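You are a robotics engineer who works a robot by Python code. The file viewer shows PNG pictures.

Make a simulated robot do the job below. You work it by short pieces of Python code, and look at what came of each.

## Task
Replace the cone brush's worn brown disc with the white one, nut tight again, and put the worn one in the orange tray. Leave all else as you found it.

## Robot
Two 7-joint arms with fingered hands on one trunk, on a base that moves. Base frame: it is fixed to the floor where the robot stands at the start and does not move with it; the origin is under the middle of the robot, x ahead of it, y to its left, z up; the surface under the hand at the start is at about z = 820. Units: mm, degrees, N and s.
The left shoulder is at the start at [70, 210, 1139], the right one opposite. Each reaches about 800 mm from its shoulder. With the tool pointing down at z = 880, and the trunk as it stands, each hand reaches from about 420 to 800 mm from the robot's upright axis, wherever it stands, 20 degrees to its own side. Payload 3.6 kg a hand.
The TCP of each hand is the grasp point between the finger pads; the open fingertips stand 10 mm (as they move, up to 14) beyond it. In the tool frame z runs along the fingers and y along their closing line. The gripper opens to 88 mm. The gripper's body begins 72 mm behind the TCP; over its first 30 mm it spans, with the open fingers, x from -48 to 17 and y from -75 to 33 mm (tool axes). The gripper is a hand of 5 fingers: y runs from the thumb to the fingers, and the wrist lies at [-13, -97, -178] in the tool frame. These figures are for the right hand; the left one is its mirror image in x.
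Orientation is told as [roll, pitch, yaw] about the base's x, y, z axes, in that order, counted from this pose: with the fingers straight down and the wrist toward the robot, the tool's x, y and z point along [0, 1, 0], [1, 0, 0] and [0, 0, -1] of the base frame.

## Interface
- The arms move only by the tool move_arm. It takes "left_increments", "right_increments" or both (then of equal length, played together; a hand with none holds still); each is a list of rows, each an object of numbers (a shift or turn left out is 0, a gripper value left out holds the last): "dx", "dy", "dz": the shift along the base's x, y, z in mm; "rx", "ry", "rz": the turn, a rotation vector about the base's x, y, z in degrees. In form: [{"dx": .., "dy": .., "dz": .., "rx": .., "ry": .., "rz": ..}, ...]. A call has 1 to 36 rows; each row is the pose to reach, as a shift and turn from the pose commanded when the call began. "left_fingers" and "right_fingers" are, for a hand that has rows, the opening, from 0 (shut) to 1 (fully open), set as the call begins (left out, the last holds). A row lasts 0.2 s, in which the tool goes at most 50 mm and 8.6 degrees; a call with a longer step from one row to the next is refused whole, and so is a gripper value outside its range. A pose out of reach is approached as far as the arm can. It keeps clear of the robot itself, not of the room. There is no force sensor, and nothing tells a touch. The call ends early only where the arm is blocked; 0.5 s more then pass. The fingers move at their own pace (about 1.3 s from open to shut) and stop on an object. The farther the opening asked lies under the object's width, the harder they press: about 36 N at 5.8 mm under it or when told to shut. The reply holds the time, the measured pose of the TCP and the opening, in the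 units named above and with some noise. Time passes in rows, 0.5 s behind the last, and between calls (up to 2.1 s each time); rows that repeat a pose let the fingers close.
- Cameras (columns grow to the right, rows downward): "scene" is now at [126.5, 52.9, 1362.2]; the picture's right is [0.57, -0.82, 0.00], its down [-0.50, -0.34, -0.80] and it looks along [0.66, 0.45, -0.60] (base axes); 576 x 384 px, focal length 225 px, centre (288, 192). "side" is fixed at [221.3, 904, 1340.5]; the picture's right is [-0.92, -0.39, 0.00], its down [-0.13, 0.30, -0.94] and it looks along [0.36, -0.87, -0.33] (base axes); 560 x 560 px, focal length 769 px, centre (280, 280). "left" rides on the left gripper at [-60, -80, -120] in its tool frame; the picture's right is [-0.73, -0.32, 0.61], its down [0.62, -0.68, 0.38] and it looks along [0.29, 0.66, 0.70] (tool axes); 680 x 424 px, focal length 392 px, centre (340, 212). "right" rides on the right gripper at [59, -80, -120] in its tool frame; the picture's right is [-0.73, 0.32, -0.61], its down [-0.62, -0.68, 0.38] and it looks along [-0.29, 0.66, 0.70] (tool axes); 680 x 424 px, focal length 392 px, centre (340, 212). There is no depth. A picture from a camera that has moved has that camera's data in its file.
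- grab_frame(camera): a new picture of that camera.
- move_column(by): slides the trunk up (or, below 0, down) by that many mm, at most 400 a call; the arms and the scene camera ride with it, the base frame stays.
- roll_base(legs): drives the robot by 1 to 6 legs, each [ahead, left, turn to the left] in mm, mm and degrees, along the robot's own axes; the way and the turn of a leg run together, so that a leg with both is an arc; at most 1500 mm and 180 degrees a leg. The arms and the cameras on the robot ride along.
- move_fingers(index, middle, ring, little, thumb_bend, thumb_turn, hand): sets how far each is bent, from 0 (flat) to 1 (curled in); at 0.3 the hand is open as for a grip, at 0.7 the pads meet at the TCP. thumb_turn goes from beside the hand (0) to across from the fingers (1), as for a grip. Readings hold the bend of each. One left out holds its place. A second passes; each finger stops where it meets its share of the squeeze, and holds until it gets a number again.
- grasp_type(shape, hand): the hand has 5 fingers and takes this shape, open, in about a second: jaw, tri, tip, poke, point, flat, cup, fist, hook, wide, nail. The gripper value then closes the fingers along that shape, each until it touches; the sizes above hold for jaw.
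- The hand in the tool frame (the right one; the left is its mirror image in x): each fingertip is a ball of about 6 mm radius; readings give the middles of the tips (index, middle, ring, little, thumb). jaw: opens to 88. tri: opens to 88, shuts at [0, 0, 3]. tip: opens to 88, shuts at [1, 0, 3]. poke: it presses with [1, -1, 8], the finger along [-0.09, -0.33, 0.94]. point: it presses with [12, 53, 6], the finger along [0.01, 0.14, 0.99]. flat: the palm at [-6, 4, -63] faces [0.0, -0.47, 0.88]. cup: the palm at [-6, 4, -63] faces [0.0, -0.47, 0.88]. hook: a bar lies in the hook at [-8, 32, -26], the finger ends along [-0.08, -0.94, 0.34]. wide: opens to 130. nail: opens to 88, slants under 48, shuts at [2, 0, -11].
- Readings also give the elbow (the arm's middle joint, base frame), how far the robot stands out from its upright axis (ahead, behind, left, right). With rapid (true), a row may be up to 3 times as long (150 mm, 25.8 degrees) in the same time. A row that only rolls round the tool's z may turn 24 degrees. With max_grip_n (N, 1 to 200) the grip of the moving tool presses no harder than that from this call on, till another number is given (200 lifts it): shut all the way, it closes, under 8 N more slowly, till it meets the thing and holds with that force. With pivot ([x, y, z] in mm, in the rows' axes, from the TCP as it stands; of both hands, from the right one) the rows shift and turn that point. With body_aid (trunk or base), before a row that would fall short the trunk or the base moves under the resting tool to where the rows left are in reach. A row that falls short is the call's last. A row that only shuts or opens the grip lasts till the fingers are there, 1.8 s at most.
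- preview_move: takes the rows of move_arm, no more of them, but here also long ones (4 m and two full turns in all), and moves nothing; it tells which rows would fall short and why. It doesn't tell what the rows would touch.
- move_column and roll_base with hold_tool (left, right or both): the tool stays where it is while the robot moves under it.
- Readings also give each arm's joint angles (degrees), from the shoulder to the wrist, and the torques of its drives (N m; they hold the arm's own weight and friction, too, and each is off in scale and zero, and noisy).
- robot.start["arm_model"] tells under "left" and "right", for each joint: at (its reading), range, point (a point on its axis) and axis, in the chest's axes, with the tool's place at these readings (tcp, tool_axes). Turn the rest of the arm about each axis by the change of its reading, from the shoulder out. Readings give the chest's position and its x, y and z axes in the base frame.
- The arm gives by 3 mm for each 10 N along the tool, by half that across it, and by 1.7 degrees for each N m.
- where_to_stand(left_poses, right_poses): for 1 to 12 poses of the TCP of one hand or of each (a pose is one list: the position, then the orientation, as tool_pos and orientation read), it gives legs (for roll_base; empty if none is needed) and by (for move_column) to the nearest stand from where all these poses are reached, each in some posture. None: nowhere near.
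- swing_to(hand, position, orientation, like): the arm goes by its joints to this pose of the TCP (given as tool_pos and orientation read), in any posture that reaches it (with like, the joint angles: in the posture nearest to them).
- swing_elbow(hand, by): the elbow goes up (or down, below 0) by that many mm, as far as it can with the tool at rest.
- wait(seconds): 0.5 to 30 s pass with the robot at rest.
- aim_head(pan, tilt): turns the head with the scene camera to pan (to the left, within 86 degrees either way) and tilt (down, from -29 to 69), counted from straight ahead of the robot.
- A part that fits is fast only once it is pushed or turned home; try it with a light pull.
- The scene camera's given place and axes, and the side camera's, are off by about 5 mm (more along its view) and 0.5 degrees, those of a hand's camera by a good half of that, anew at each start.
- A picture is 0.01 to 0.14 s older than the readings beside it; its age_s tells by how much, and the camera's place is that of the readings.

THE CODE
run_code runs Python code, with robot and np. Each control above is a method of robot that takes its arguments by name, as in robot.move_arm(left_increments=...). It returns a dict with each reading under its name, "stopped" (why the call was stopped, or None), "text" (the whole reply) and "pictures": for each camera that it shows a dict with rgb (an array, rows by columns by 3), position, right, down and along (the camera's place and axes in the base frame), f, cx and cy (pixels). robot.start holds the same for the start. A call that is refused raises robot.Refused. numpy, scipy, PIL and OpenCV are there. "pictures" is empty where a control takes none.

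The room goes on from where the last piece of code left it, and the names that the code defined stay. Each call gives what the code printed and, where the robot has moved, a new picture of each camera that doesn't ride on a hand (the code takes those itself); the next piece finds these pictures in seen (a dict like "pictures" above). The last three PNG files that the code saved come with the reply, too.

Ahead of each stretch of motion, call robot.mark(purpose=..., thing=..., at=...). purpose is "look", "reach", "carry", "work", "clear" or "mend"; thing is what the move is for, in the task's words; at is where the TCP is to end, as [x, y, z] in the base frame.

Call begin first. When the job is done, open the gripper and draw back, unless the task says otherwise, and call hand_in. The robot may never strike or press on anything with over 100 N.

Request:
begin()

```text
The code runs in /workdir/runs/start0.
t: 0.0
left_tool_pos: [357.2, 443.0, 1120.2]
left_orientation: [-0.1, 0.1, 0.0]
left_opening: 87.4
left_shape: jaw
left_bend: [0.3, 0.3, 0.3, 0.3, 0.3, 0.97]
left_fingertips: [[-4.1, 49.0, 1.8], [9.3, 49.0, 3.0], [23.8, 50.4, -0.1], [36.1, 48.1, -16.1], [0.2, -49.1, 1.3]]
left_joint angles: [49.7, 123.0, -34.3, 120.7, 111.5, -59.1, 11.0]
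left_joint torques: [0.05, 7.4, 5.54, -2.58, 0.01, 0.43, -0.13]
left_elbow: [-32.0, 474.4, 1258.3]
right_tool_pos: [551.0, 24.9, 1188.6]
right_orientation: [-0.1, 0.1, -0.1]
right_opening: 87.7
right_shape: jaw
right_bend: [0.3, 0.3, 0.3, 0.3, 0.3, 0.97]
right_fingertips: [[4.4, 49.1, 1.8], [-9.1, 50.6, 2.5], [-23.5, 49.9, 0.1], [-35.9, 48.1, -16.6], [0.2, -50.6, 1.0]]
right_joint angles: [127.4, 11.8, -99.5, 79.5, 92.1, -80.8, 67.6]
right_joint torques: [10.88, 1.37, 6.24, -4.44, -0.46, 0.2, 0.01]
right_elbow: [316.3, -244.9, 1323.6]
trunk travel left (down, up): [-675.0, 265.0]
robot x, y, heading: [-2.0, -0.5, 0.1]
stands out: [616.0, 267.0, 547.0, 310.0]
chest position: [2.0, 3.3, 1139.3]
chest axes: [[1.0, 0.0, -0.0019], [0.0, 1.0, -0.0016], [0.0019, 0.0016, 1.0]]
head pan, tilt: [34.5, 37.0]
at 0 s; pictures: scene, side
```

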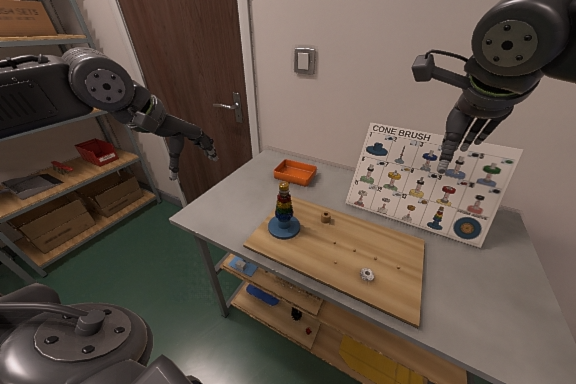

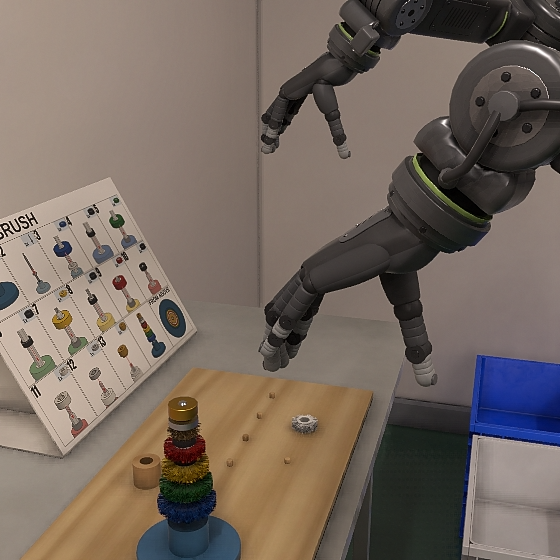

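```python
import numpy as np, cv2
from PIL import Image
print(robot.start.keys())
P=robot.start['pictures']
for k,v in P.items():
    print(k,{a:(b if a!='rgb' else b.shape) for a,b in v.items()})
def crop(p,x0,y0,x1,y1,s,name):
    im=Image.fromarray(np.asarray(p['rgb']).astype(np.uint8)).crop((x0,y0,x1,y1))
    im=im.resize((int((x1-x0)*s),int((y1-y0)*s)),Image.BICUBIC); im.save(name)
crop(P['scene'],230,110,530,340,4,'a.png')
crop(P['side'],100,370,340,560,5,'b.png')
crop(P['side'],0,170,210,460,4,'c.png')
print(robot.start['arm_model'])
```

```text
dict_keys(['stopped', 'text', 't', 'left_tool_pos', 'left_orientation', 'left_opening', 'left_shape', 'left_bend', 'left_fingertips', 'left_joint angles', 'left_joint torques', 'left_elbow', 'right_tool_pos', 'right_orientation', 'right_opening', 'right_shape', 'right_bend', 'right_fingertips', 'right_joint angles', 'right_joint torques', 'right_elbow', 'trunk travel left (down, up)', 'robot x, y, heading', 'stands out', 'chest position', 'chest axes', 'head pan, tilt', 'pictures', 'arm_model'])
scene {'position': array([ 126.5,   52.9, 1362.2]), 'right': array([ 5.661e-01, -8.243e-01,  2.000e-04]), 'down': array([-0.4979, -0.3422, -0.7969]), 'along': array([ 0.657 ,  0.451 , -0.6042]), 'f': 224.9, 'cx': 288.0, 'cy': 192.0, 'age_s': 0.116, 'rgb': (384, 576, 3)}
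right {'position': array([ 472.5,   84.5, 1307.8]), 'right': array([ 0.3238, -0.7251,  0.6077]), 'down': array([-0.6802, -0.6249, -0.3831]), 'along': array([ 0.6576, -0.2894, -0.6956]), 'f': 392.4, 'cx': 340.0, 'cy': 212.0, 'age_s': 0.106, 'rgb': (424, 680, 3)}
left {'position': array([ 275.6,  383.3, 1240.6]), 'right': array([-0.3242, -0.7258, -0.6066]), 'down': array([-0.6814,  0.624 , -0.3825]), 'along': array([ 0.6563,  0.2893, -0.6969]), 'f': 392.4, 'cx': 340.0, 'cy': 212.0, 'age_s': 0.116, 'rgb': (424, 680, 3)}
side {'position': array([ 221.3,  904. , 1340.5]), 'right': array([-0.9225, -0.3861,  0.    ]), 'down': array([-0.1271,  0.3036, -0.9443]), 'along': array([ 0.3646, -0.8711, -0.3292]), 'f': 769.3, 'cx': 280.0, 'cy': 280.0, 'age_s': 0.112, 'rgb': (560, 560, 3)}
{'left': {'at': [49.68, 123.04, -34.3, 120.72, 111.45, -59.14, 11.0], 'range': [[-66.0, 170.0], [-23.0, 147.0], [-147.0, 147.0], [2.0, 144.0], [-164.0, 164.0], [-81.0, 81.0], [-172.0, 172.0]], 'point': [[67.9, 140.6, 0.5], [67.9, 208.5, 0.6], [29.6, 285.6, 33.1], [-33.8, 474.4, 118.5], [60.5, 484.7, 141.5], [254.8, 452.1, 161.3], [288.1, 452.2, 117.5]], 'axis': [[0.0, -1.0, -0.0016], [0.6456, -0.0012, 0.7637], [0.4163, -0.8378, -0.3533], [0.1651, 0.4517, -0.8767], [-0.9813, 0.1642, -0.1001], [-0.1523, -0.9814, -0.1171], [-0.6043, -0.0013, 0.7967]], 'slides': [False, False, False, False, False, False, False], 'tcp': [352.3, 439.8, -16.2], 'tool_axes': [[0.0003, 1.0, 0.0019], [1.0, -0.0003, 0.0031], [0.0031, 0.0019, -1.0]]}, 'right': {'at': [127.41, 11.75, -99.45, 79.53, 92.08, -80.81, 67.6], 'range': [[-66.0, 170.0], [-23.0, 147.0], [-147.0, 147.0], [2.0, 144.0], [-164.0, 164.0], [-81.0, 81.0], [-172.0, 172.0]], 'point': [[67.9, -144.1, 0.0], [67.9, -212.1, -0.1], [139.4, -230.9, 54.8], [313.7, -246.7,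 182.5], [371.5, -172.7, 209.1], [449.9, 8.0, 229.3], [483.1, 8.1, 185.5]], 'axis': [[0.0, -1.0, -0.0016], [0.6089, 0.0012, -0.7932], [0.7766, -0.2046, 0.5958], [-0.5741, 0.1596, 0.8031], [0.3962, 0.9125, 0.102], [0.7369, -0.3823, 0.5576], [0.604, 0.0017, -0.797]], 'slides': [False, False, False, False, False, False, False], 'tcp': [547.3, 21.0, 51.8], 'tool_axes': [[0.0, 1.0, 0.0021], [1.0, 0.0, 0.0027], [0.0027, 0.0021, -1.0]]}}
at 0 s; pictures: a.png, b.png, c.png
```

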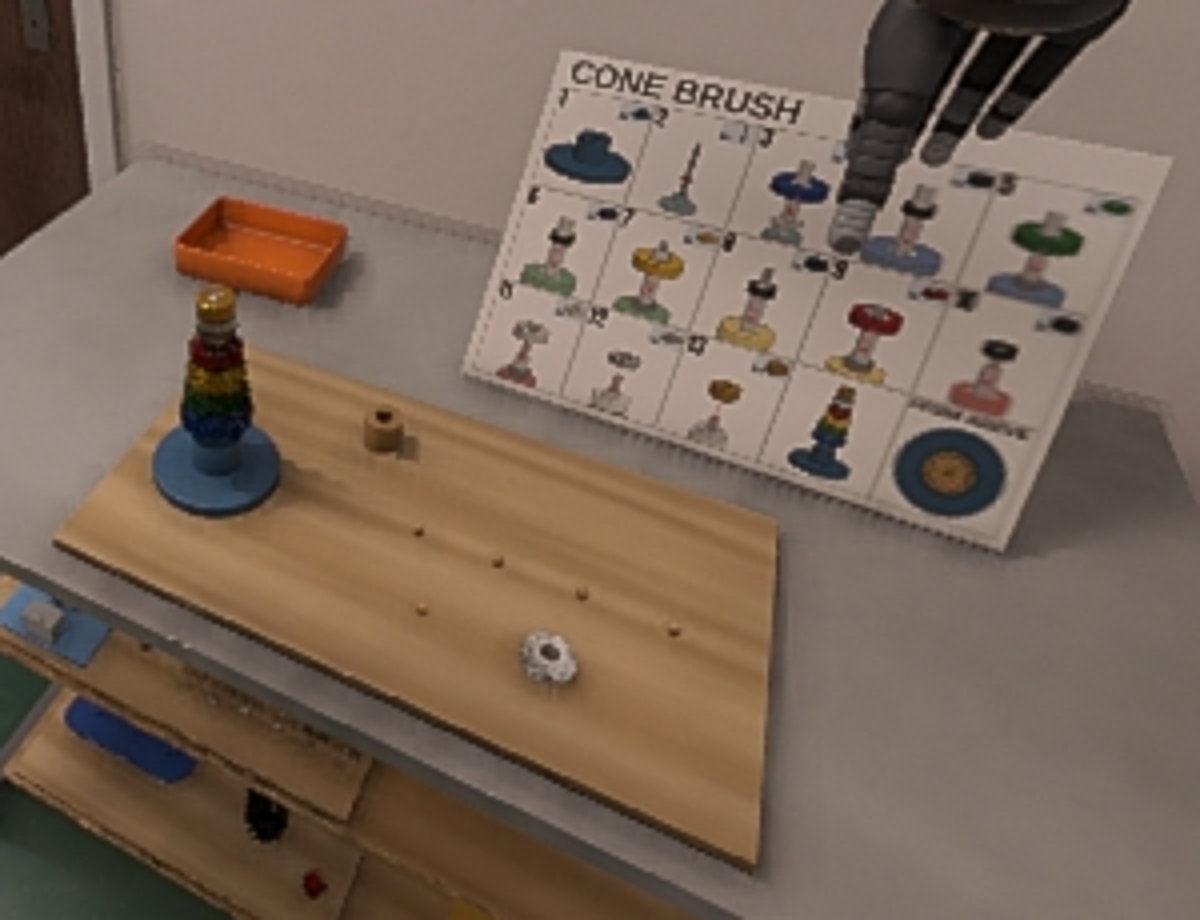

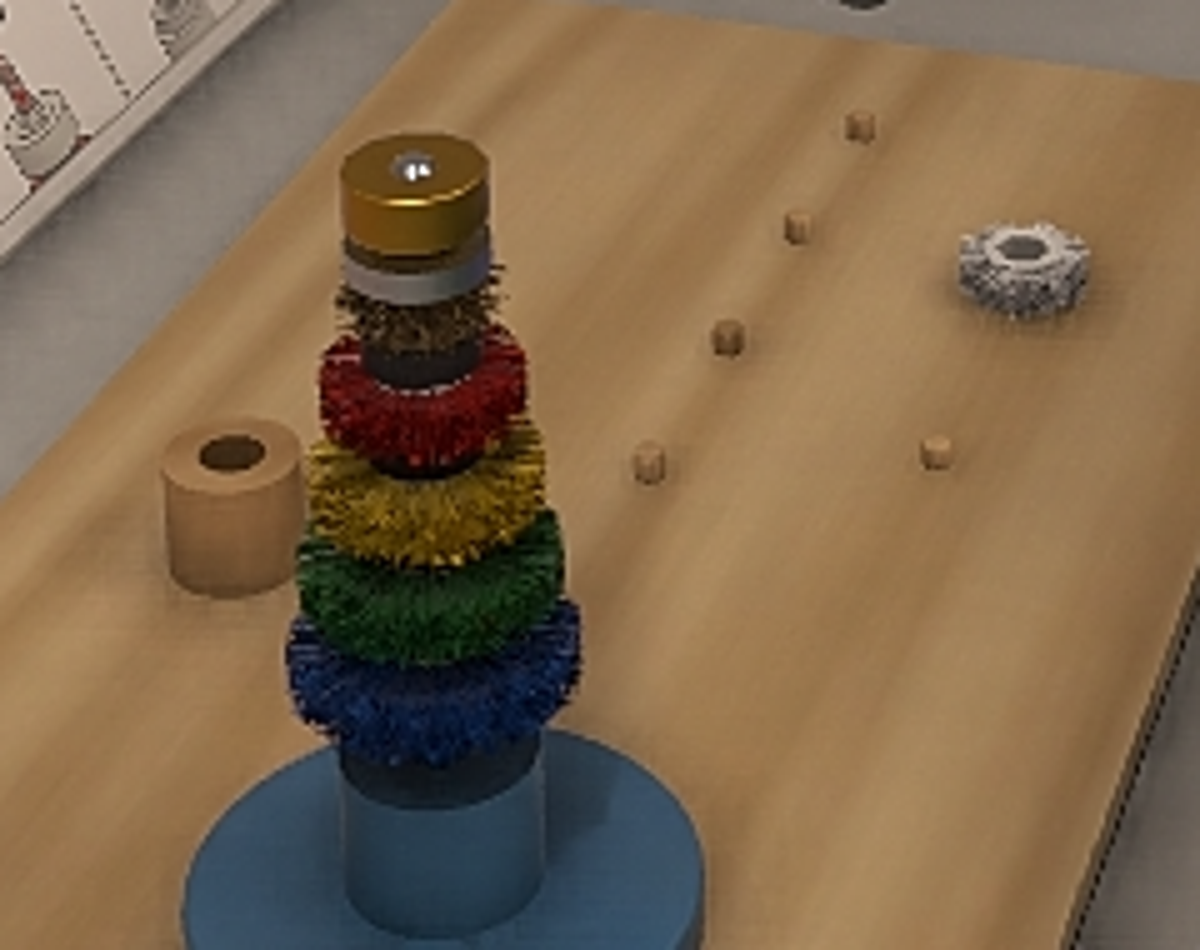

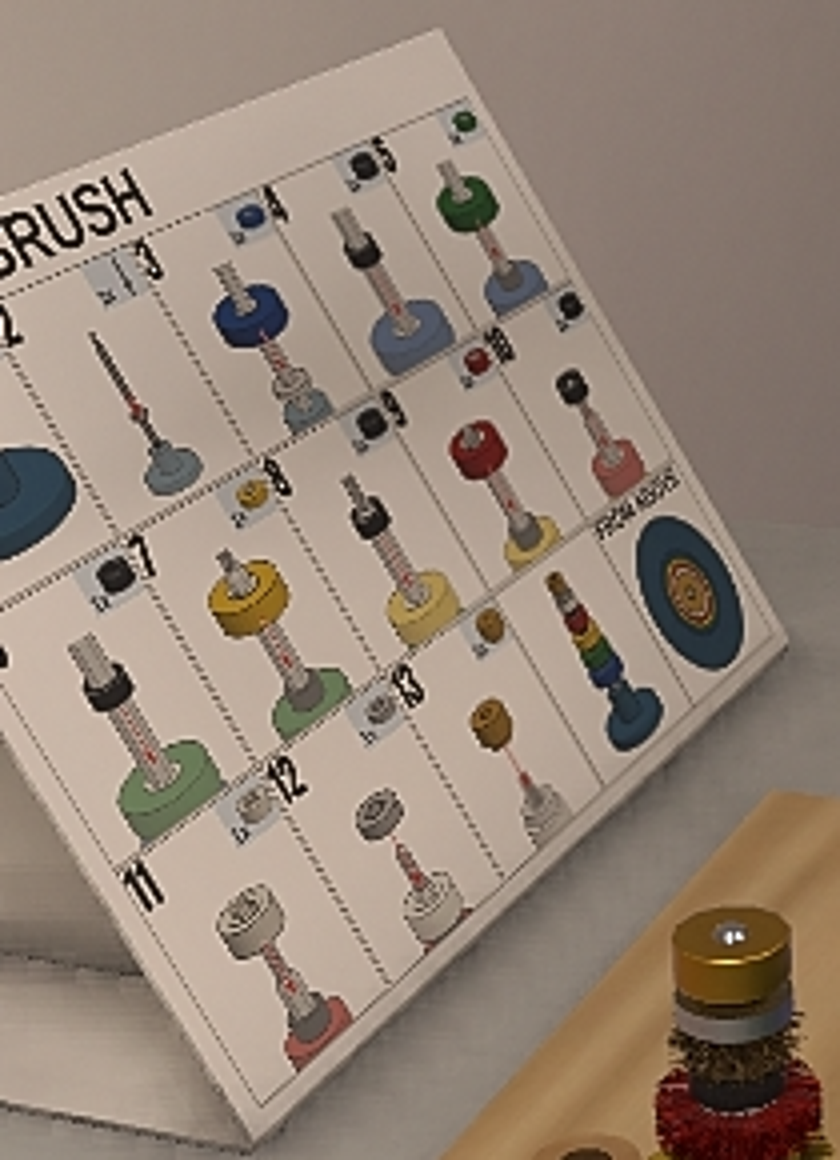

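```python
def save(p,name,s=1):
    im=Image.fromarray(np.asarray(p['rgb']).astype(np.uint8))
    if s!=1: im=im.resize((int(im.width*s),int(im.height*s)),Image.BICUBIC)
    im.save(name)
save(P['left'],'a.png',2); save(P['right'],'b.png',2)
r=robot.grab_frame(camera='side'); print(r.keys()); print(r['text'])
```

```text
dict_keys(['stopped', 'text', 'taken', 'pictures'])
taken
at 0 s; pictures: a.png, b.png
```

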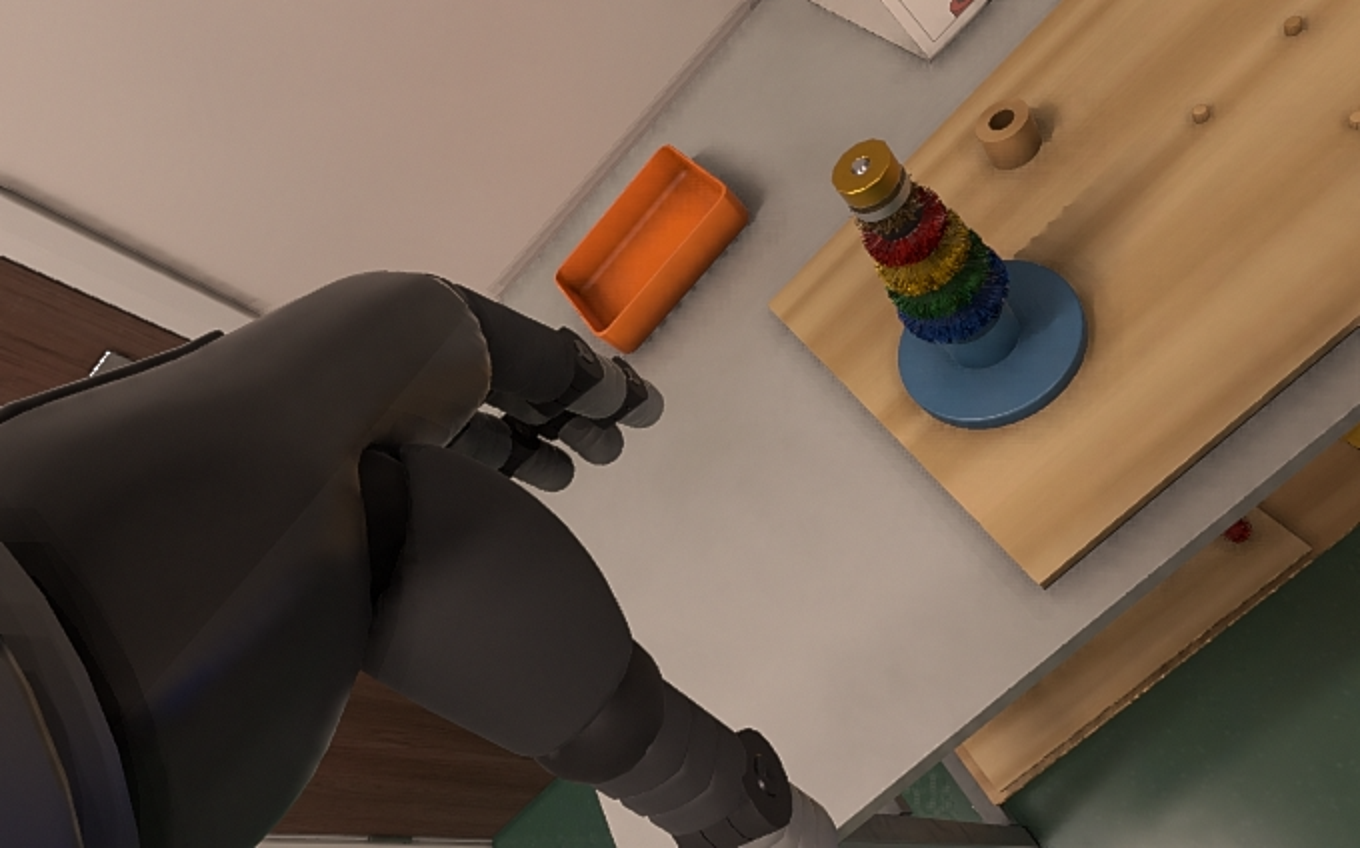

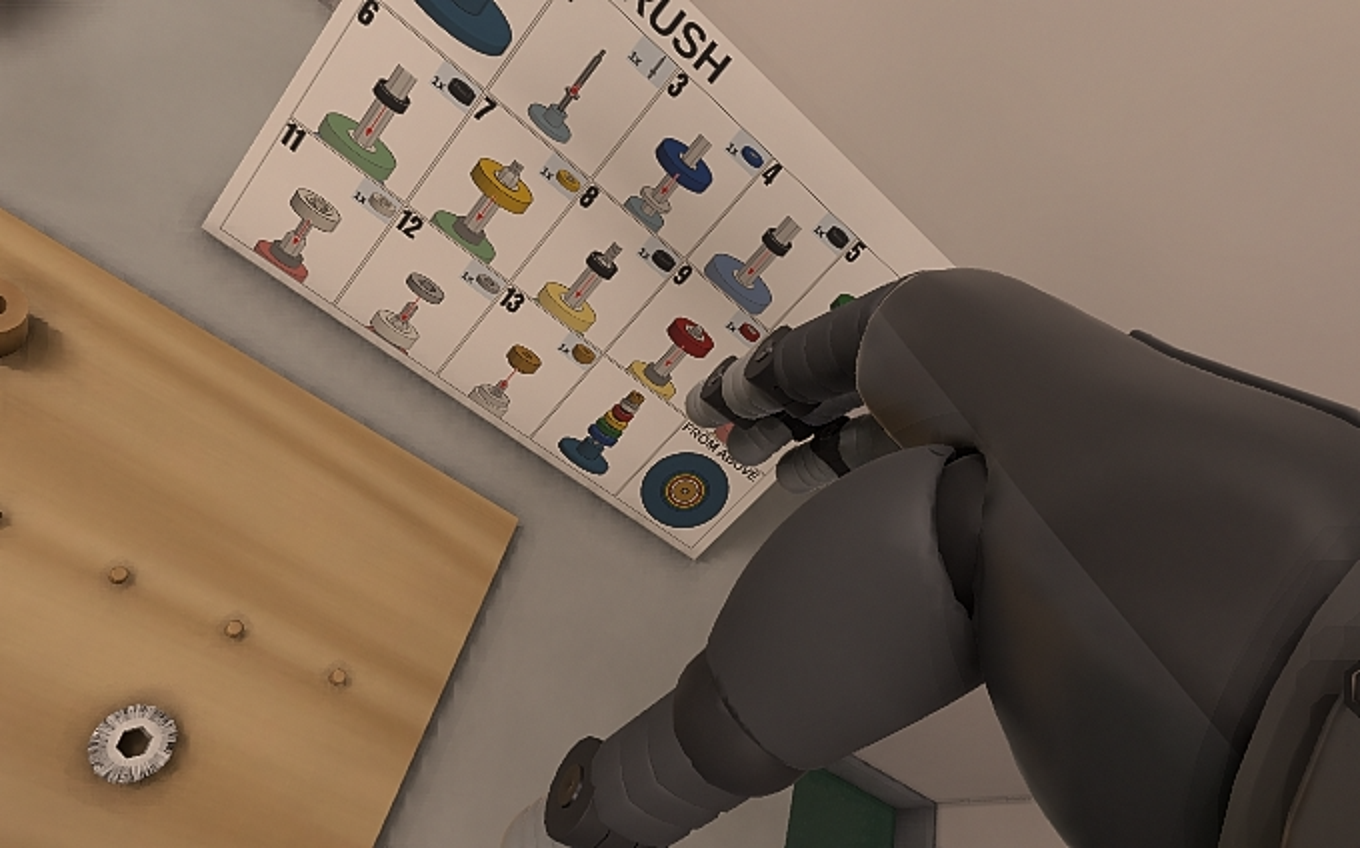

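```python
def grab(cam,n=1):
    ps=[robot.grab_frame(camera=cam)['pictures'][cam] for i in range(n)]
    p=dict(ps[-1]); 
    p['rgb']=np.mean([np.asarray(q['rgb'],float) for q in ps],0)
    for k in ['position','right','down','along']:
        p[k]=np.mean([q[k] for q in ps],0)
    return p
def crop(p,x0,y0,x1,y1,s,name=None,gain=1.0):
    im=Image.fromarray(np.clip(np.asarray(p['rgb'],float)*gain,0,255).astype(np.uint8)).crop((x0,y0,x1,y1))
    im=im.resize((int((x1-x0)*s),int((y1-y0)*s)),Image.BICUBIC)
    if name: im.save(name)
    return im
S0={c:grab(c,6) for c in ['scene','side','left','right']}
crop(S0['right'],100,0,400,280,4.5,'a.png',1.3)
crop(S0['right'],30,335,110,410,12,'b.png',1.3)
crop(S0['left'],400,40,560,225,6,'c.png',1.3)
```

```text
at 0 s; pictures: a.png, b.png, c.png
```

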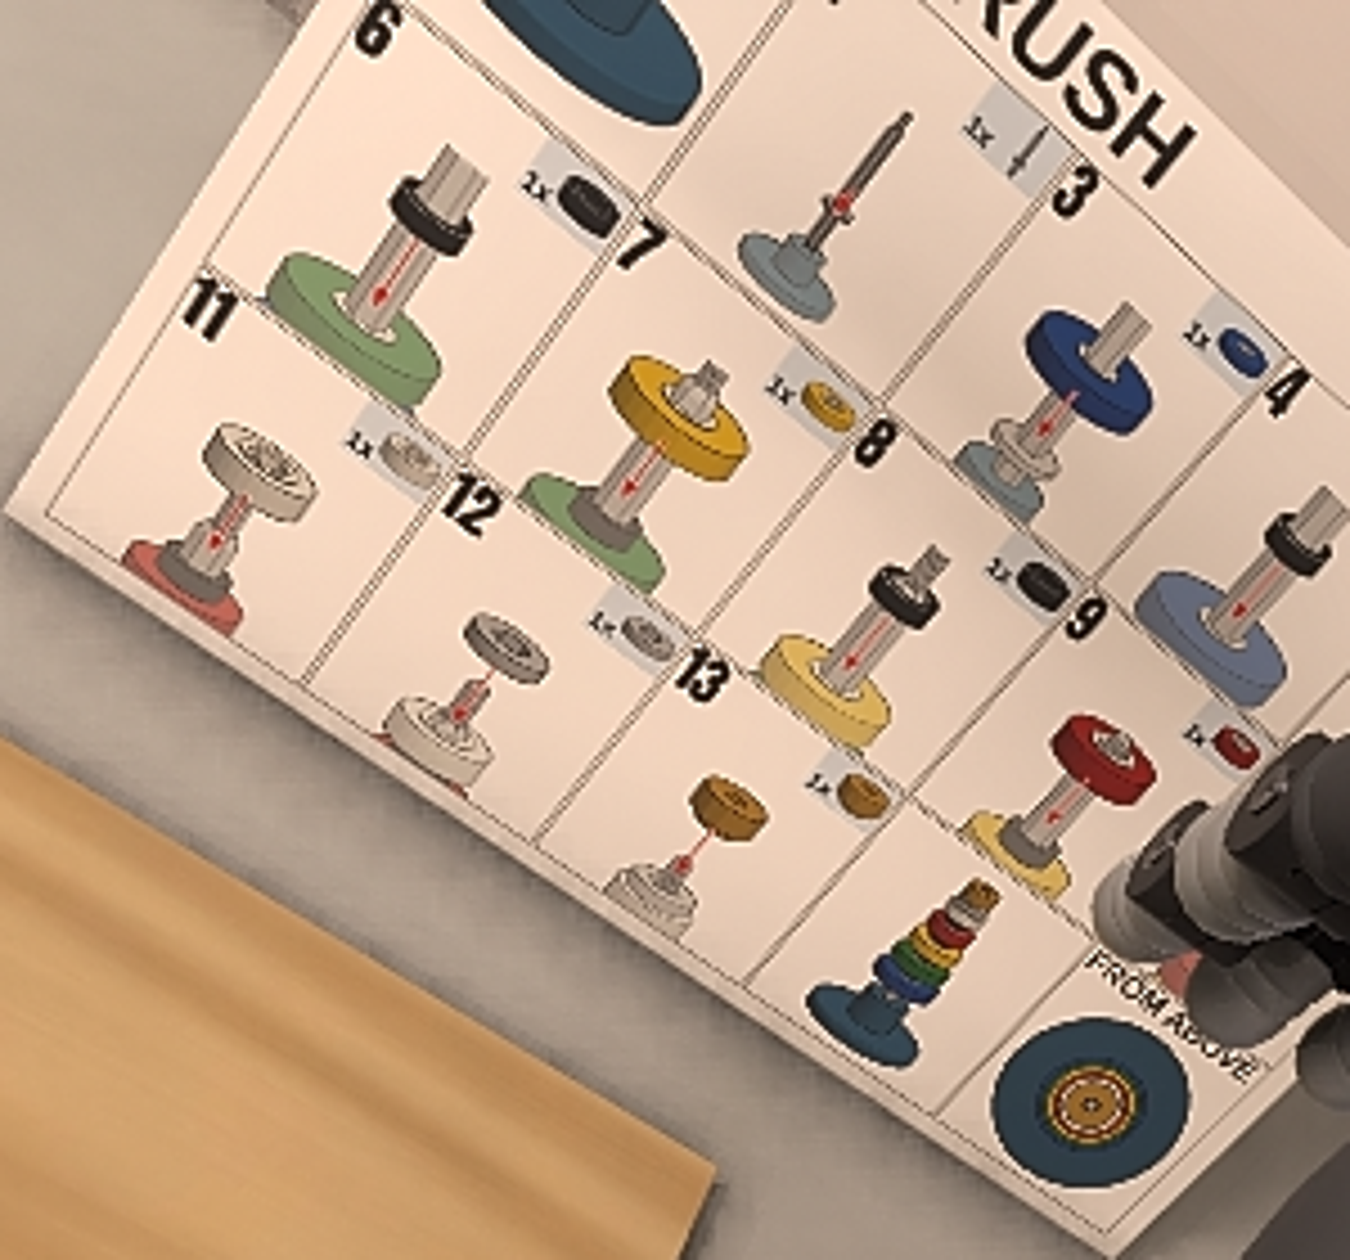

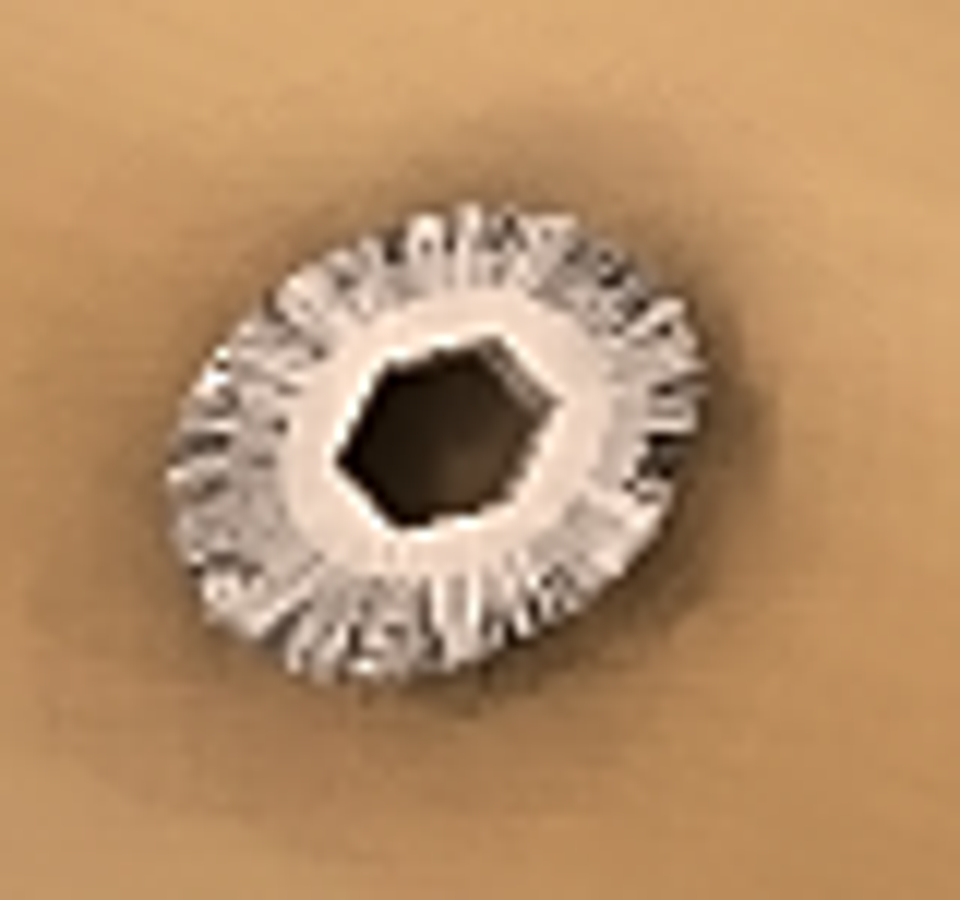

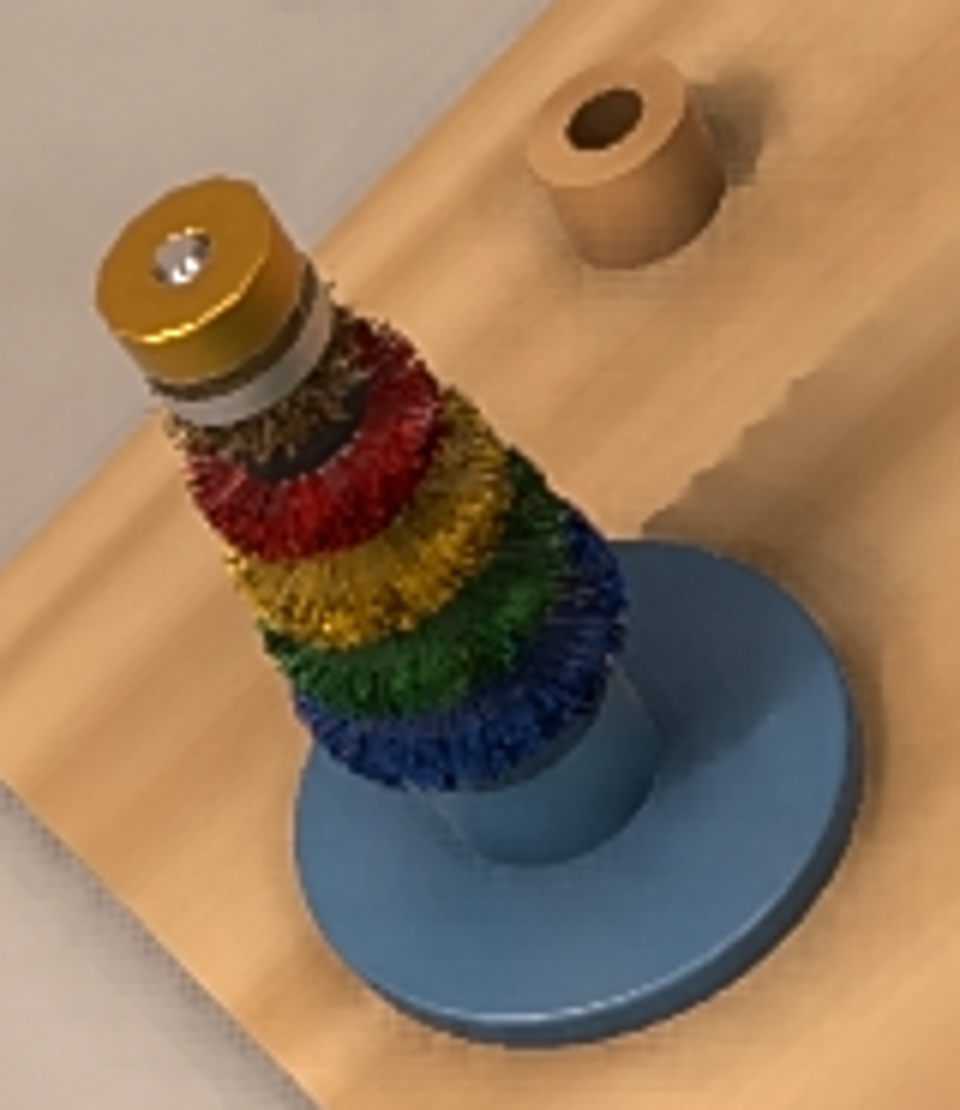

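```python
def ray(p,u,v):
    d=np.array(p['along'])+np.array(p['right'])*(u-p['cx'])/p['f']+np.array(p['down'])*(v-p['cy'])/p['f']
    return np.array(p['position'],float),d/np.linalg.norm(d)
def proj(p,X):
    X=np.asarray(X,float)-np.array(p['position'])
    z=X@np.array(p['along'])
    return np.stack([p['cx']+p['f']*(X@np.array(p['right']))/z,p['cy']+p['f']*(X@np.array(p['down']))/z],-1)
def tri(obs):
    A=np.zeros((3,3));b=np.zeros(3);R=[]
    for p,u,v in obs:
        o,d=ray(p,u,v);M=np.eye(3)-np.outer(d,d);A+=M;b+=M@o;R.append((o,M))
    X=np.linalg.solve(A,b)
    return X.round(1),[round(float(np.linalg.norm(M@(X-o))),1) for o,M in R]
def onz(p,u,v,z):
    o,d=ray(p,u,v);return o+d*(z-o[2])/d[2]
L,Sd,Sc,Rr=S0['left'],S0['side'],S0['scene'],S0['right']
print('nut',tri([(L,430.3,83),(Sd,182.8,403.6),(Sc,284,184)]),tri([(L,430.3,83),(Sd,182.8,403.6)]))
print('holder',tri([(L,400+604/6,40+120/6),(Sd,100+232/5,370+453/5),(Sc,230+384/4,110+416/4)]))
print('white',tri([(Rr,30+446/12,335+432/12),(Sd,100+1023/5,370+247/5),(Sc,230+549/4,110+652/4)]))
print('peg1',tri([(L,600,56),(Sd,100+650/5,370+452/5),(Sc,230+419/4,110+531/4)]))
print('peg2',tri([(L,646.5,12),(Sd,100+729/5,370+329/5),(Sc,230+497/4,110+561/4)]))
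print('peg3',tri([(Rr,59.5,287),(Sd,100+797/5,370+219/5),(Sc,230+582/4,110+593/4)]))
print('peg4',tri([(Rr,117,314),(Sd,100+860/5,370+119/5),(Sc,230+674/4,110+629/4)]))
print('board corner',tri([(L,521.5,292),(Sc,230+54/4,110+541/4)]),tri([(Rr,259,260),(Sc,230+778/4,110+520/4),(Sd,193,368)]))
print('tray',tri([(L,334,73),(Sc,230+347/4,110+224/4)]),tri([(L,278,138),(Sc,230+222/4,110+197/4)]),tri([(L,300,167),(Sc,230+176/4,110+238/4)]),tri([(L,364,94),(Sc,230+312/4,110+277/4)]))
crop(Sd,150,385,220,470,14,'a.png',1.4)
crop(Sd,120,440,260,560,8,'b.png',1.4)
crop(Sd,220,380,330,475,10,'c.png',1.4)
```

```text
nut (array([547.9, 355.2, 999. ]), [1.0, 0.4, 1.4]) (array([548.3, 355.3, 999.6]), [0.3, 0.3])
holder (array([654.7, 261.5, 855.1]), [1.9, 2.3, 3.4])
white (array([531. ,  72.6, 836.2]), [2.4, 4.1, 4.5])
peg1 (array([582.3, 191.6, 830.6]), [2.1, 3.9, 5.2])
peg2 (array([589.2, 132.1, 830.3]), [1.9, 3.8, 5.2])
peg3 (array([584. ,  98.8, 846.8]), [27.6, 3.8, 28.4])
peg4 (array([591.3,  40. , 844.5]), [28.4, 4.8, 28.7])
board corner (array([419.4, 415.8, 822.1]), [1.9, 1.9]) (array([757.4, -35. , 820.4]), [1.9, 3.8, 3.1])
tray (array([916.7, 439.7, 848.2]), [0.2, 0.2]) (array([898.7, 596.9, 843.7]), [2.3, 2.3]) (array([780.2, 575.1, 851.8]), [0.1, 0.1]) (array([806.4, 419.4, 847.8]), [1.8, 1.8])
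at 0 s; pictures: a.png, b.png, c.png
```

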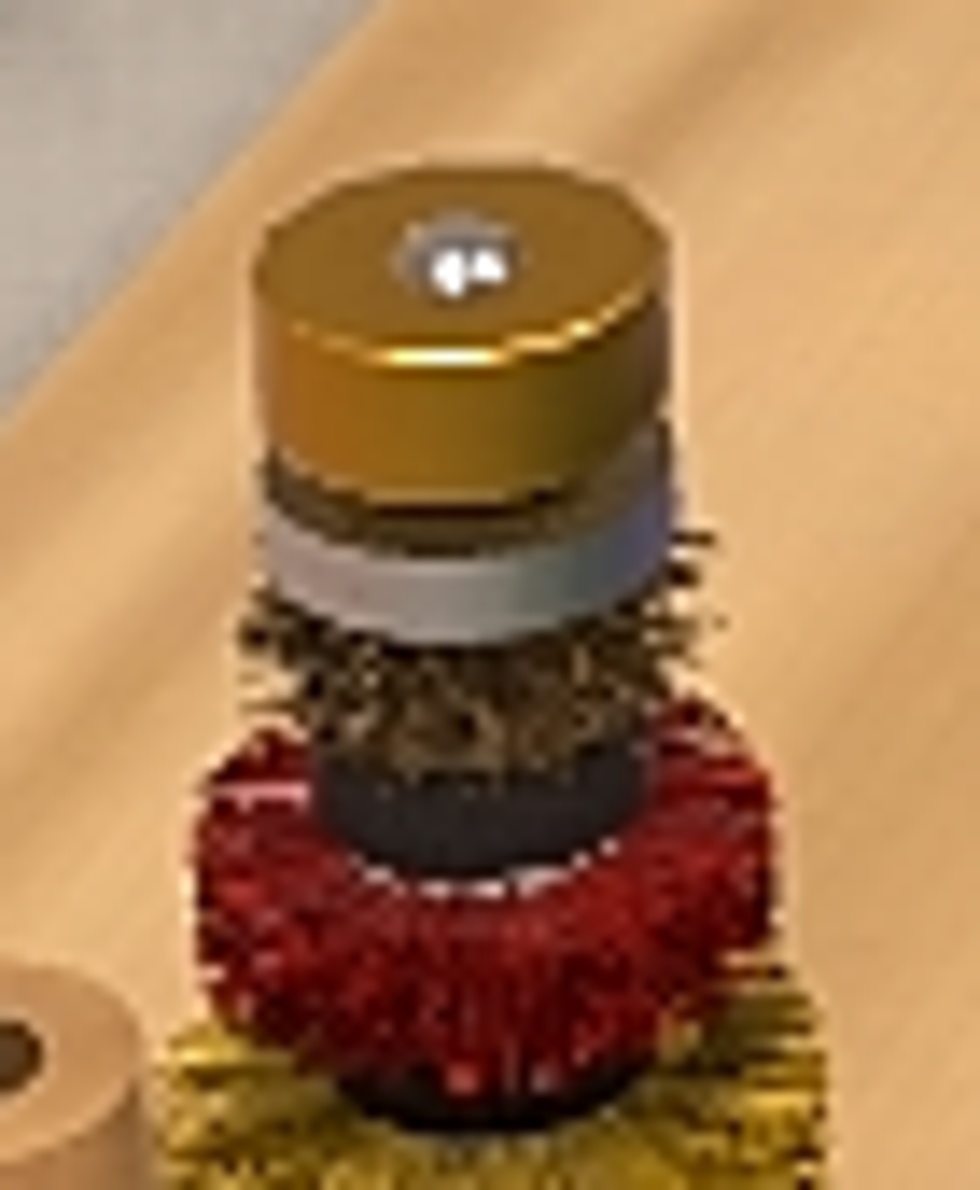

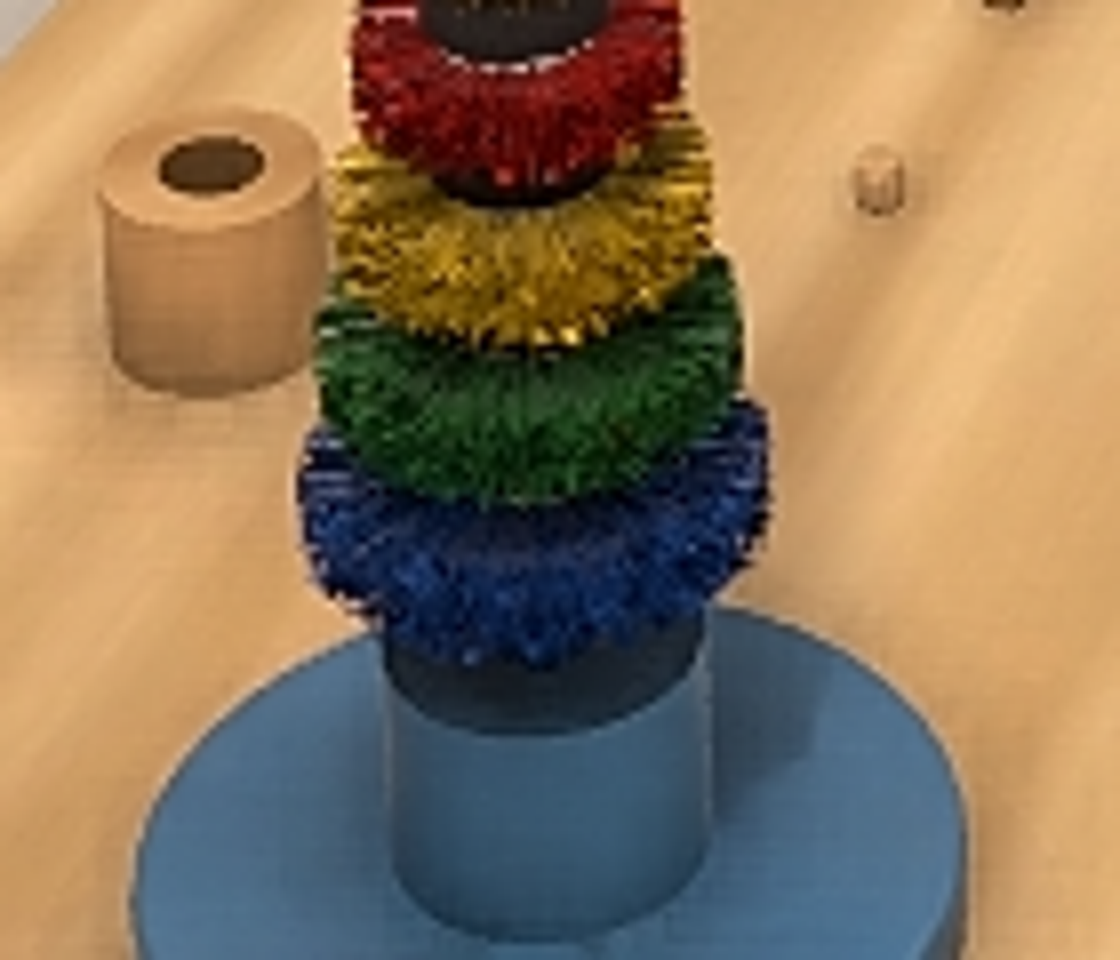

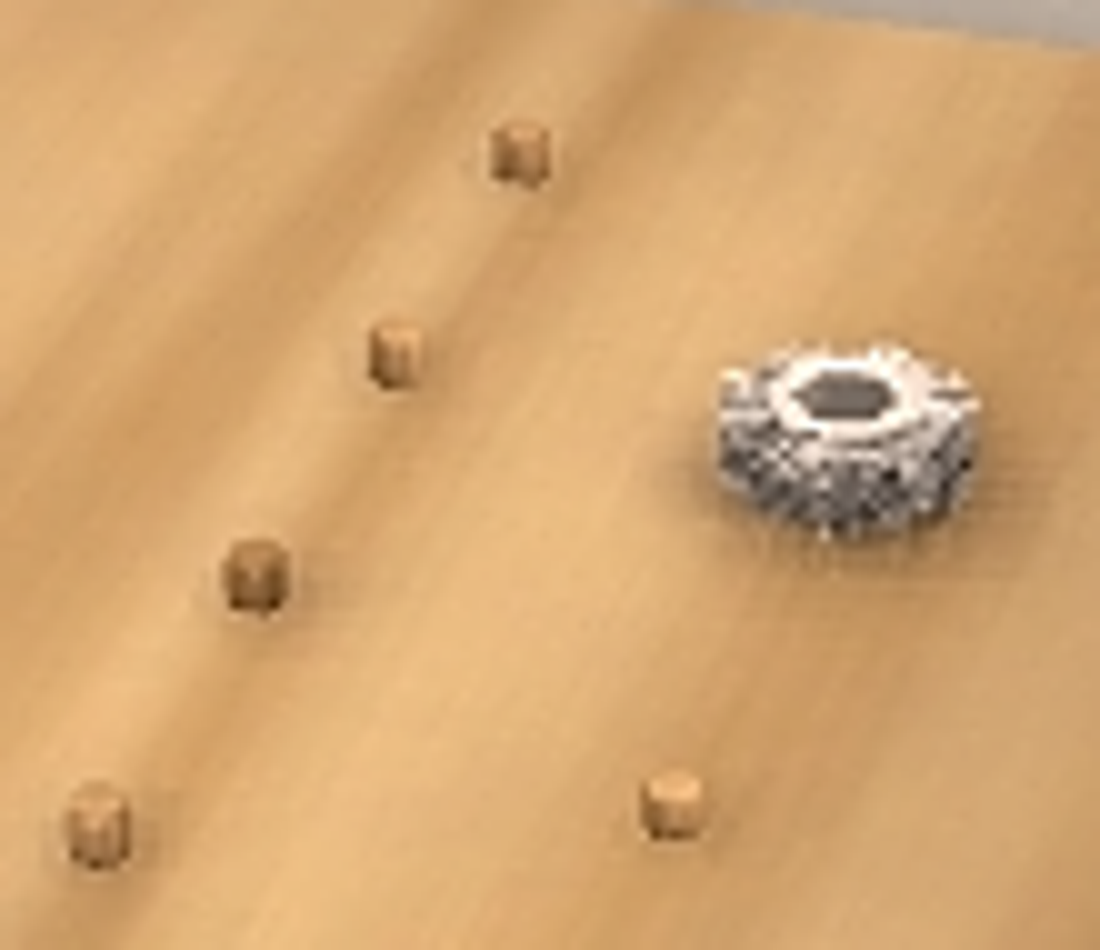

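```python
from scipy.spatial.transform import Rotation as Ro
from scipy.optimize import least_squares
obs={
'nut':{'left':(430.3,83),'side':(150+461/14,385+258/14),'scene':(284,184)},
'holder':{'left':(400+604/6,40+120/6),'side':(120+212/8,440+165/8),'scene':(230+384/4,110+416/4)},
'white':{'right':(30+446/12,335+432/12),'side':(220+845/10,380+396/10),'scene':(230+549/4,110+652/4)},
'peg1':{'left':(600,56),'side':(229.9,460.2),'scene':(230+419/4,110+531/4)},
'peg2':{'left':(646.5,12),'right':(59.5,287),'side':(245.7,435.6),'scene':(230+497/4,110+561/4)},
'peg3':{'right':(117,314),'side':(259.7,413.5),'scene':(230+582/4,110+593/4)},
'peg4':{'right':(168.5,338.5),'side':(272.1,393.6),'scene':(230+674/4,110+629/4)},
'bc_fl':{'left':(521.5,292),'scene':(230+54/4,110+541/4)},
'bc_br':{'right':(259,260),'scene':(230+778/4,110+520/4),'side':(193,368)},
'bc_fr':{'scene':(230+756/4,110+862/4),'side':(373,390)},
'sheet_l':{'left':(465,29),'right':(101,114),'side':(63,456),'scene':(230+463/4,110+374/4)},
'sheet_r':{'right':(347,278),'side':(197,330),'scene':(230+1004/4,110+548/4)},
't1':{'left':(334,73),'scene':(230+347/4,110+224/4)},
't2':{'left':(278,138),'scene':(230+222/4,110+197/4)},
't3':{'left':(300,167),'scene':(230+176/4,110+238/4)},
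}
def corr(p,x):
    q=dict(p);R=Ro.from_rotvec(np.radians(x[3:6])).as_matrix()
    q['position']=np.array(p['position'])+x[:3]
    for k in['right','down','along']: q[k]=R@np.array(p[k])
    return q
cams=['left','right','side','scene'];names=list(obs)
sig={'left':[3]*3+[.3]*3,'right':[3]*3+[.3]*3,'side':[5]*3+[.5]*3,'scene':[5]*3+[.5]*3}
x0=np.concatenate([np.zeros(24)]+[tri([(S0[c],*uv) for c,uv in obs[n].items()])[0] for n in names])
def res(x):
    C={c:corr(S0[c],x[6*i:6*i+6]) for i,c in enumerate(cams)}
    r=[x[6*i:6*i+6]/np.array(sig[c])*1.7 for i,c in enumerate(cams)]
    for j,n in enumerate(names):
        for c,uv in obs[n].items(): r.append((proj(C[c],x[24+3*j:27+3*j])-uv)/0.6)
    return np.concatenate(r)
s=least_squares(res,x0,loss='soft_l1');x=s.x
C0={c:corr(S0[c],x[6*i:6*i+6]) for i,c in enumerate(cams)}
for i,c in enumerate(cams):print(c,x[6*i:6*i+6].round(2))
PT={n:x[24+3*j:27+3*j] for j,n in enumerate(names)}
for n in names: print(n,PT[n].round(1),{c:(proj(C0[c],PT[n])-uv).round(1).tolist() for c,uv in obs[n].items()})
print('table edge',[onz(C0['scene'],u,v,810).round() for u,v in [(169,219),(300,288),(420,351),(265,149)]],[onz(C0['left'],u,v,810).round() for u,v in [(420,415),(679,203)]],[onz(C0['side'],u,v,810).round() for u,v in [(402,325),(352,550)]])
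save(Sc,'a.png',2.4)
```

```text
left [-0.43 -2.41 -0.25 -0.25 -0.03 -0.09]
right [ 0.03  1.43 -0.57  0.11  0.05 -0.06]
side [-1.73  1.85  3.59  0.05 -0.01 -0.22]
scene [ 5.29 -0.72 -0.08 -0.19 -0.14  0.21]
nut [ 547.2  351.5 1000.3] {'left': [0.1, 0.3], 'side': [-0.3, -0.5], 'scene': [-0.0, 0.5]}
holder [653.5 258.6 857.9] {'left': [0.1, 0.0], 'side': [-0.1, -0.0], 'scene': [-0.0, -0.1]}
white [529.7  72.9 840.6] {'right': [-0.1, -0.3], 'side': [0.2, -0.0], 'scene': [0.3, 0.2]}
peg1 [581.2 189.6 834.8] {'left': [-0.0, -0.3], 'side': [0.2, 0.4], 'scene': [0.0, -0.7]}
peg2 [588.4 129.8 834.3] {'left': [-0.1, -0.2], 'right': [-0.1, 0.2], 'side': [-0.0, 0.3], 'scene': [0.4, -0.5]}
peg3 [595.2  70.3 834.1] {'right': [-0.0, -0.0], 'side': [0.1, 0.1], 'scene': [0.3, -0.3]}
peg4 [601.8  10.8 833.7] {'right': [0.1, -0.2], 'side': [0.5, 0.2], 'scene': [-0.1, -0.3]}
bc_fl [419.  410.4 827.8] {'left': [-0.0, -0.0], 'scene': [-0.1, 0.1]}
bc_br [753.  -32.7 826.6] {'right': [-0.0, -0.2], 'scene': [0.1, 0.3], 'side': [0.1, -0.0]}
bc_fr [476.3 -63.6 828.9] {'scene': [-0.0, 0.1], 'side': [-0.0, -0.0]}
sheet_l [787.7 240.9 821.6] {'left': [0.3, 0.2], 'right': [0.0, 0.1], 'side': [-0.1, -0.1], 'scene': [-0.1, -0.6]}
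sheet_r [ 825.6 -177.2  822.1] {'right': [-0.0, 0.7], 'side': [-0.7, -0.4], 'scene': [-0.3, 0.2]}
t1 [908.7 433.9 853.5] {'left': [-0.1, -0.1], 'scene': [-0.1, 0.7]}
t2 [891.1 589.  850.3] {'left': [0.1, 0.0], 'scene': [0.0, -0.2]}
t3 [774.7 568.1 855.7] {'left': [-0.1, -0.1], 'scene': [-0.2, 0.7]}
table edge [array([365., 717., 810.]), array([410., 204., 810.]), array([436., -79., 810.]), array([978., 787., 810.])] [array([376., 575., 810.]), array([415., 254., 810.])] [array([ 507., -363.,  810.]), array([406., 259., 810.])]
at 0 s; pictures: a.png
```

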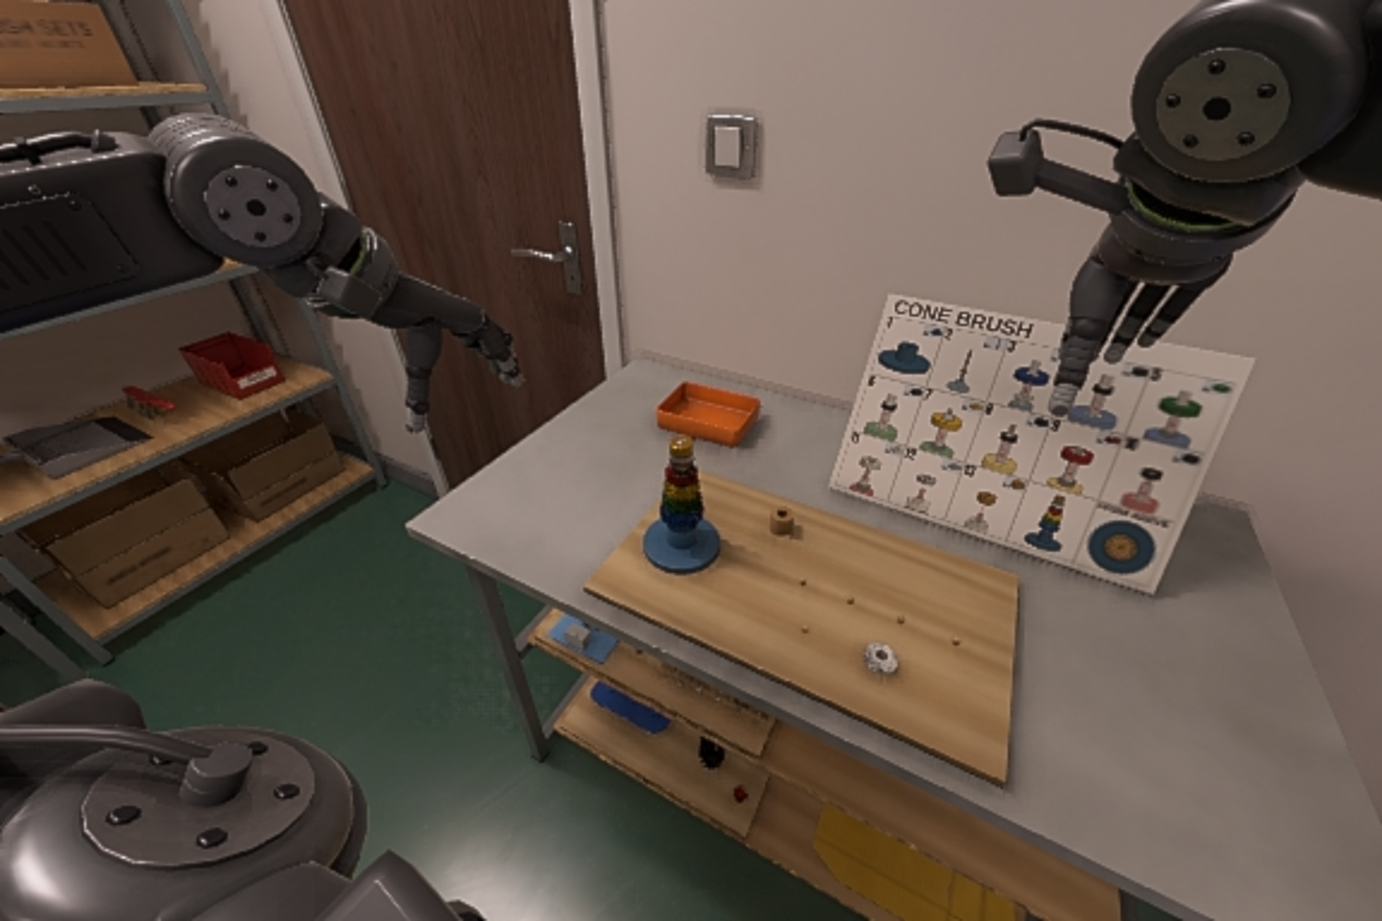

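```python
from PIL import ImageDraw
def overlay(p,box,s,circles=(),pts=(),name=None,gain=1.3,lines=()):
    im=crop(p,*box,s,None,gain);d=ImageDraw.Draw(im)
    def T(uv): return ((np.asarray(uv)-np.array(box[:2]))*s)
    for (c,r,col) in circles:
        a=np.linspace(0,2*np.pi,48,endpoint=False)
        X=np.array(c)+np.stack([r*np.cos(a),r*np.sin(a),0*a],1)
        for u,v in T(proj(p,X)): d.ellipse([u-1.2,v-1.2,u+1.2,v+1.2],fill=col)
    for X,col in pts:
        u,v=T(proj(p,X)); d.line([u-6,v,u+6,v],fill=col);d.line([u,v-6,u,v+6],fill=col)
    for Xs,col in lines:
        d.line([tuple(t) for t in T(proj(p,Xs))],fill=col)
    if name: im.save(name)
    return im
ax=PT['nut'][:2]
def cz(z,r,col='cyan'): return ([ax[0],ax[1],z],r,col)
cs=[cz(999.5,14),cz(987.5,14),cz(984,14,'lime'),cz(978,14,'lime'),cz(966,13,'magenta'),cz(956,11,'white'),cz(838,55),cz(828,55),cz(838,21,'red'),cz(868,21,'red'),cz(880,30,'yellow'),cz(892,30,'yellow')]
overlay(C0['side'],(130,385,250,560),7,cs,name='a.png')
overlay(C0['left'],(400,60,560,225),7,cs,name='b.png')
overlay(C0['side'],(160,390,205,455),18,cs[:6],name='c.png')
```

```text
at 0 s; pictures: a.png, b.png, c.png
```

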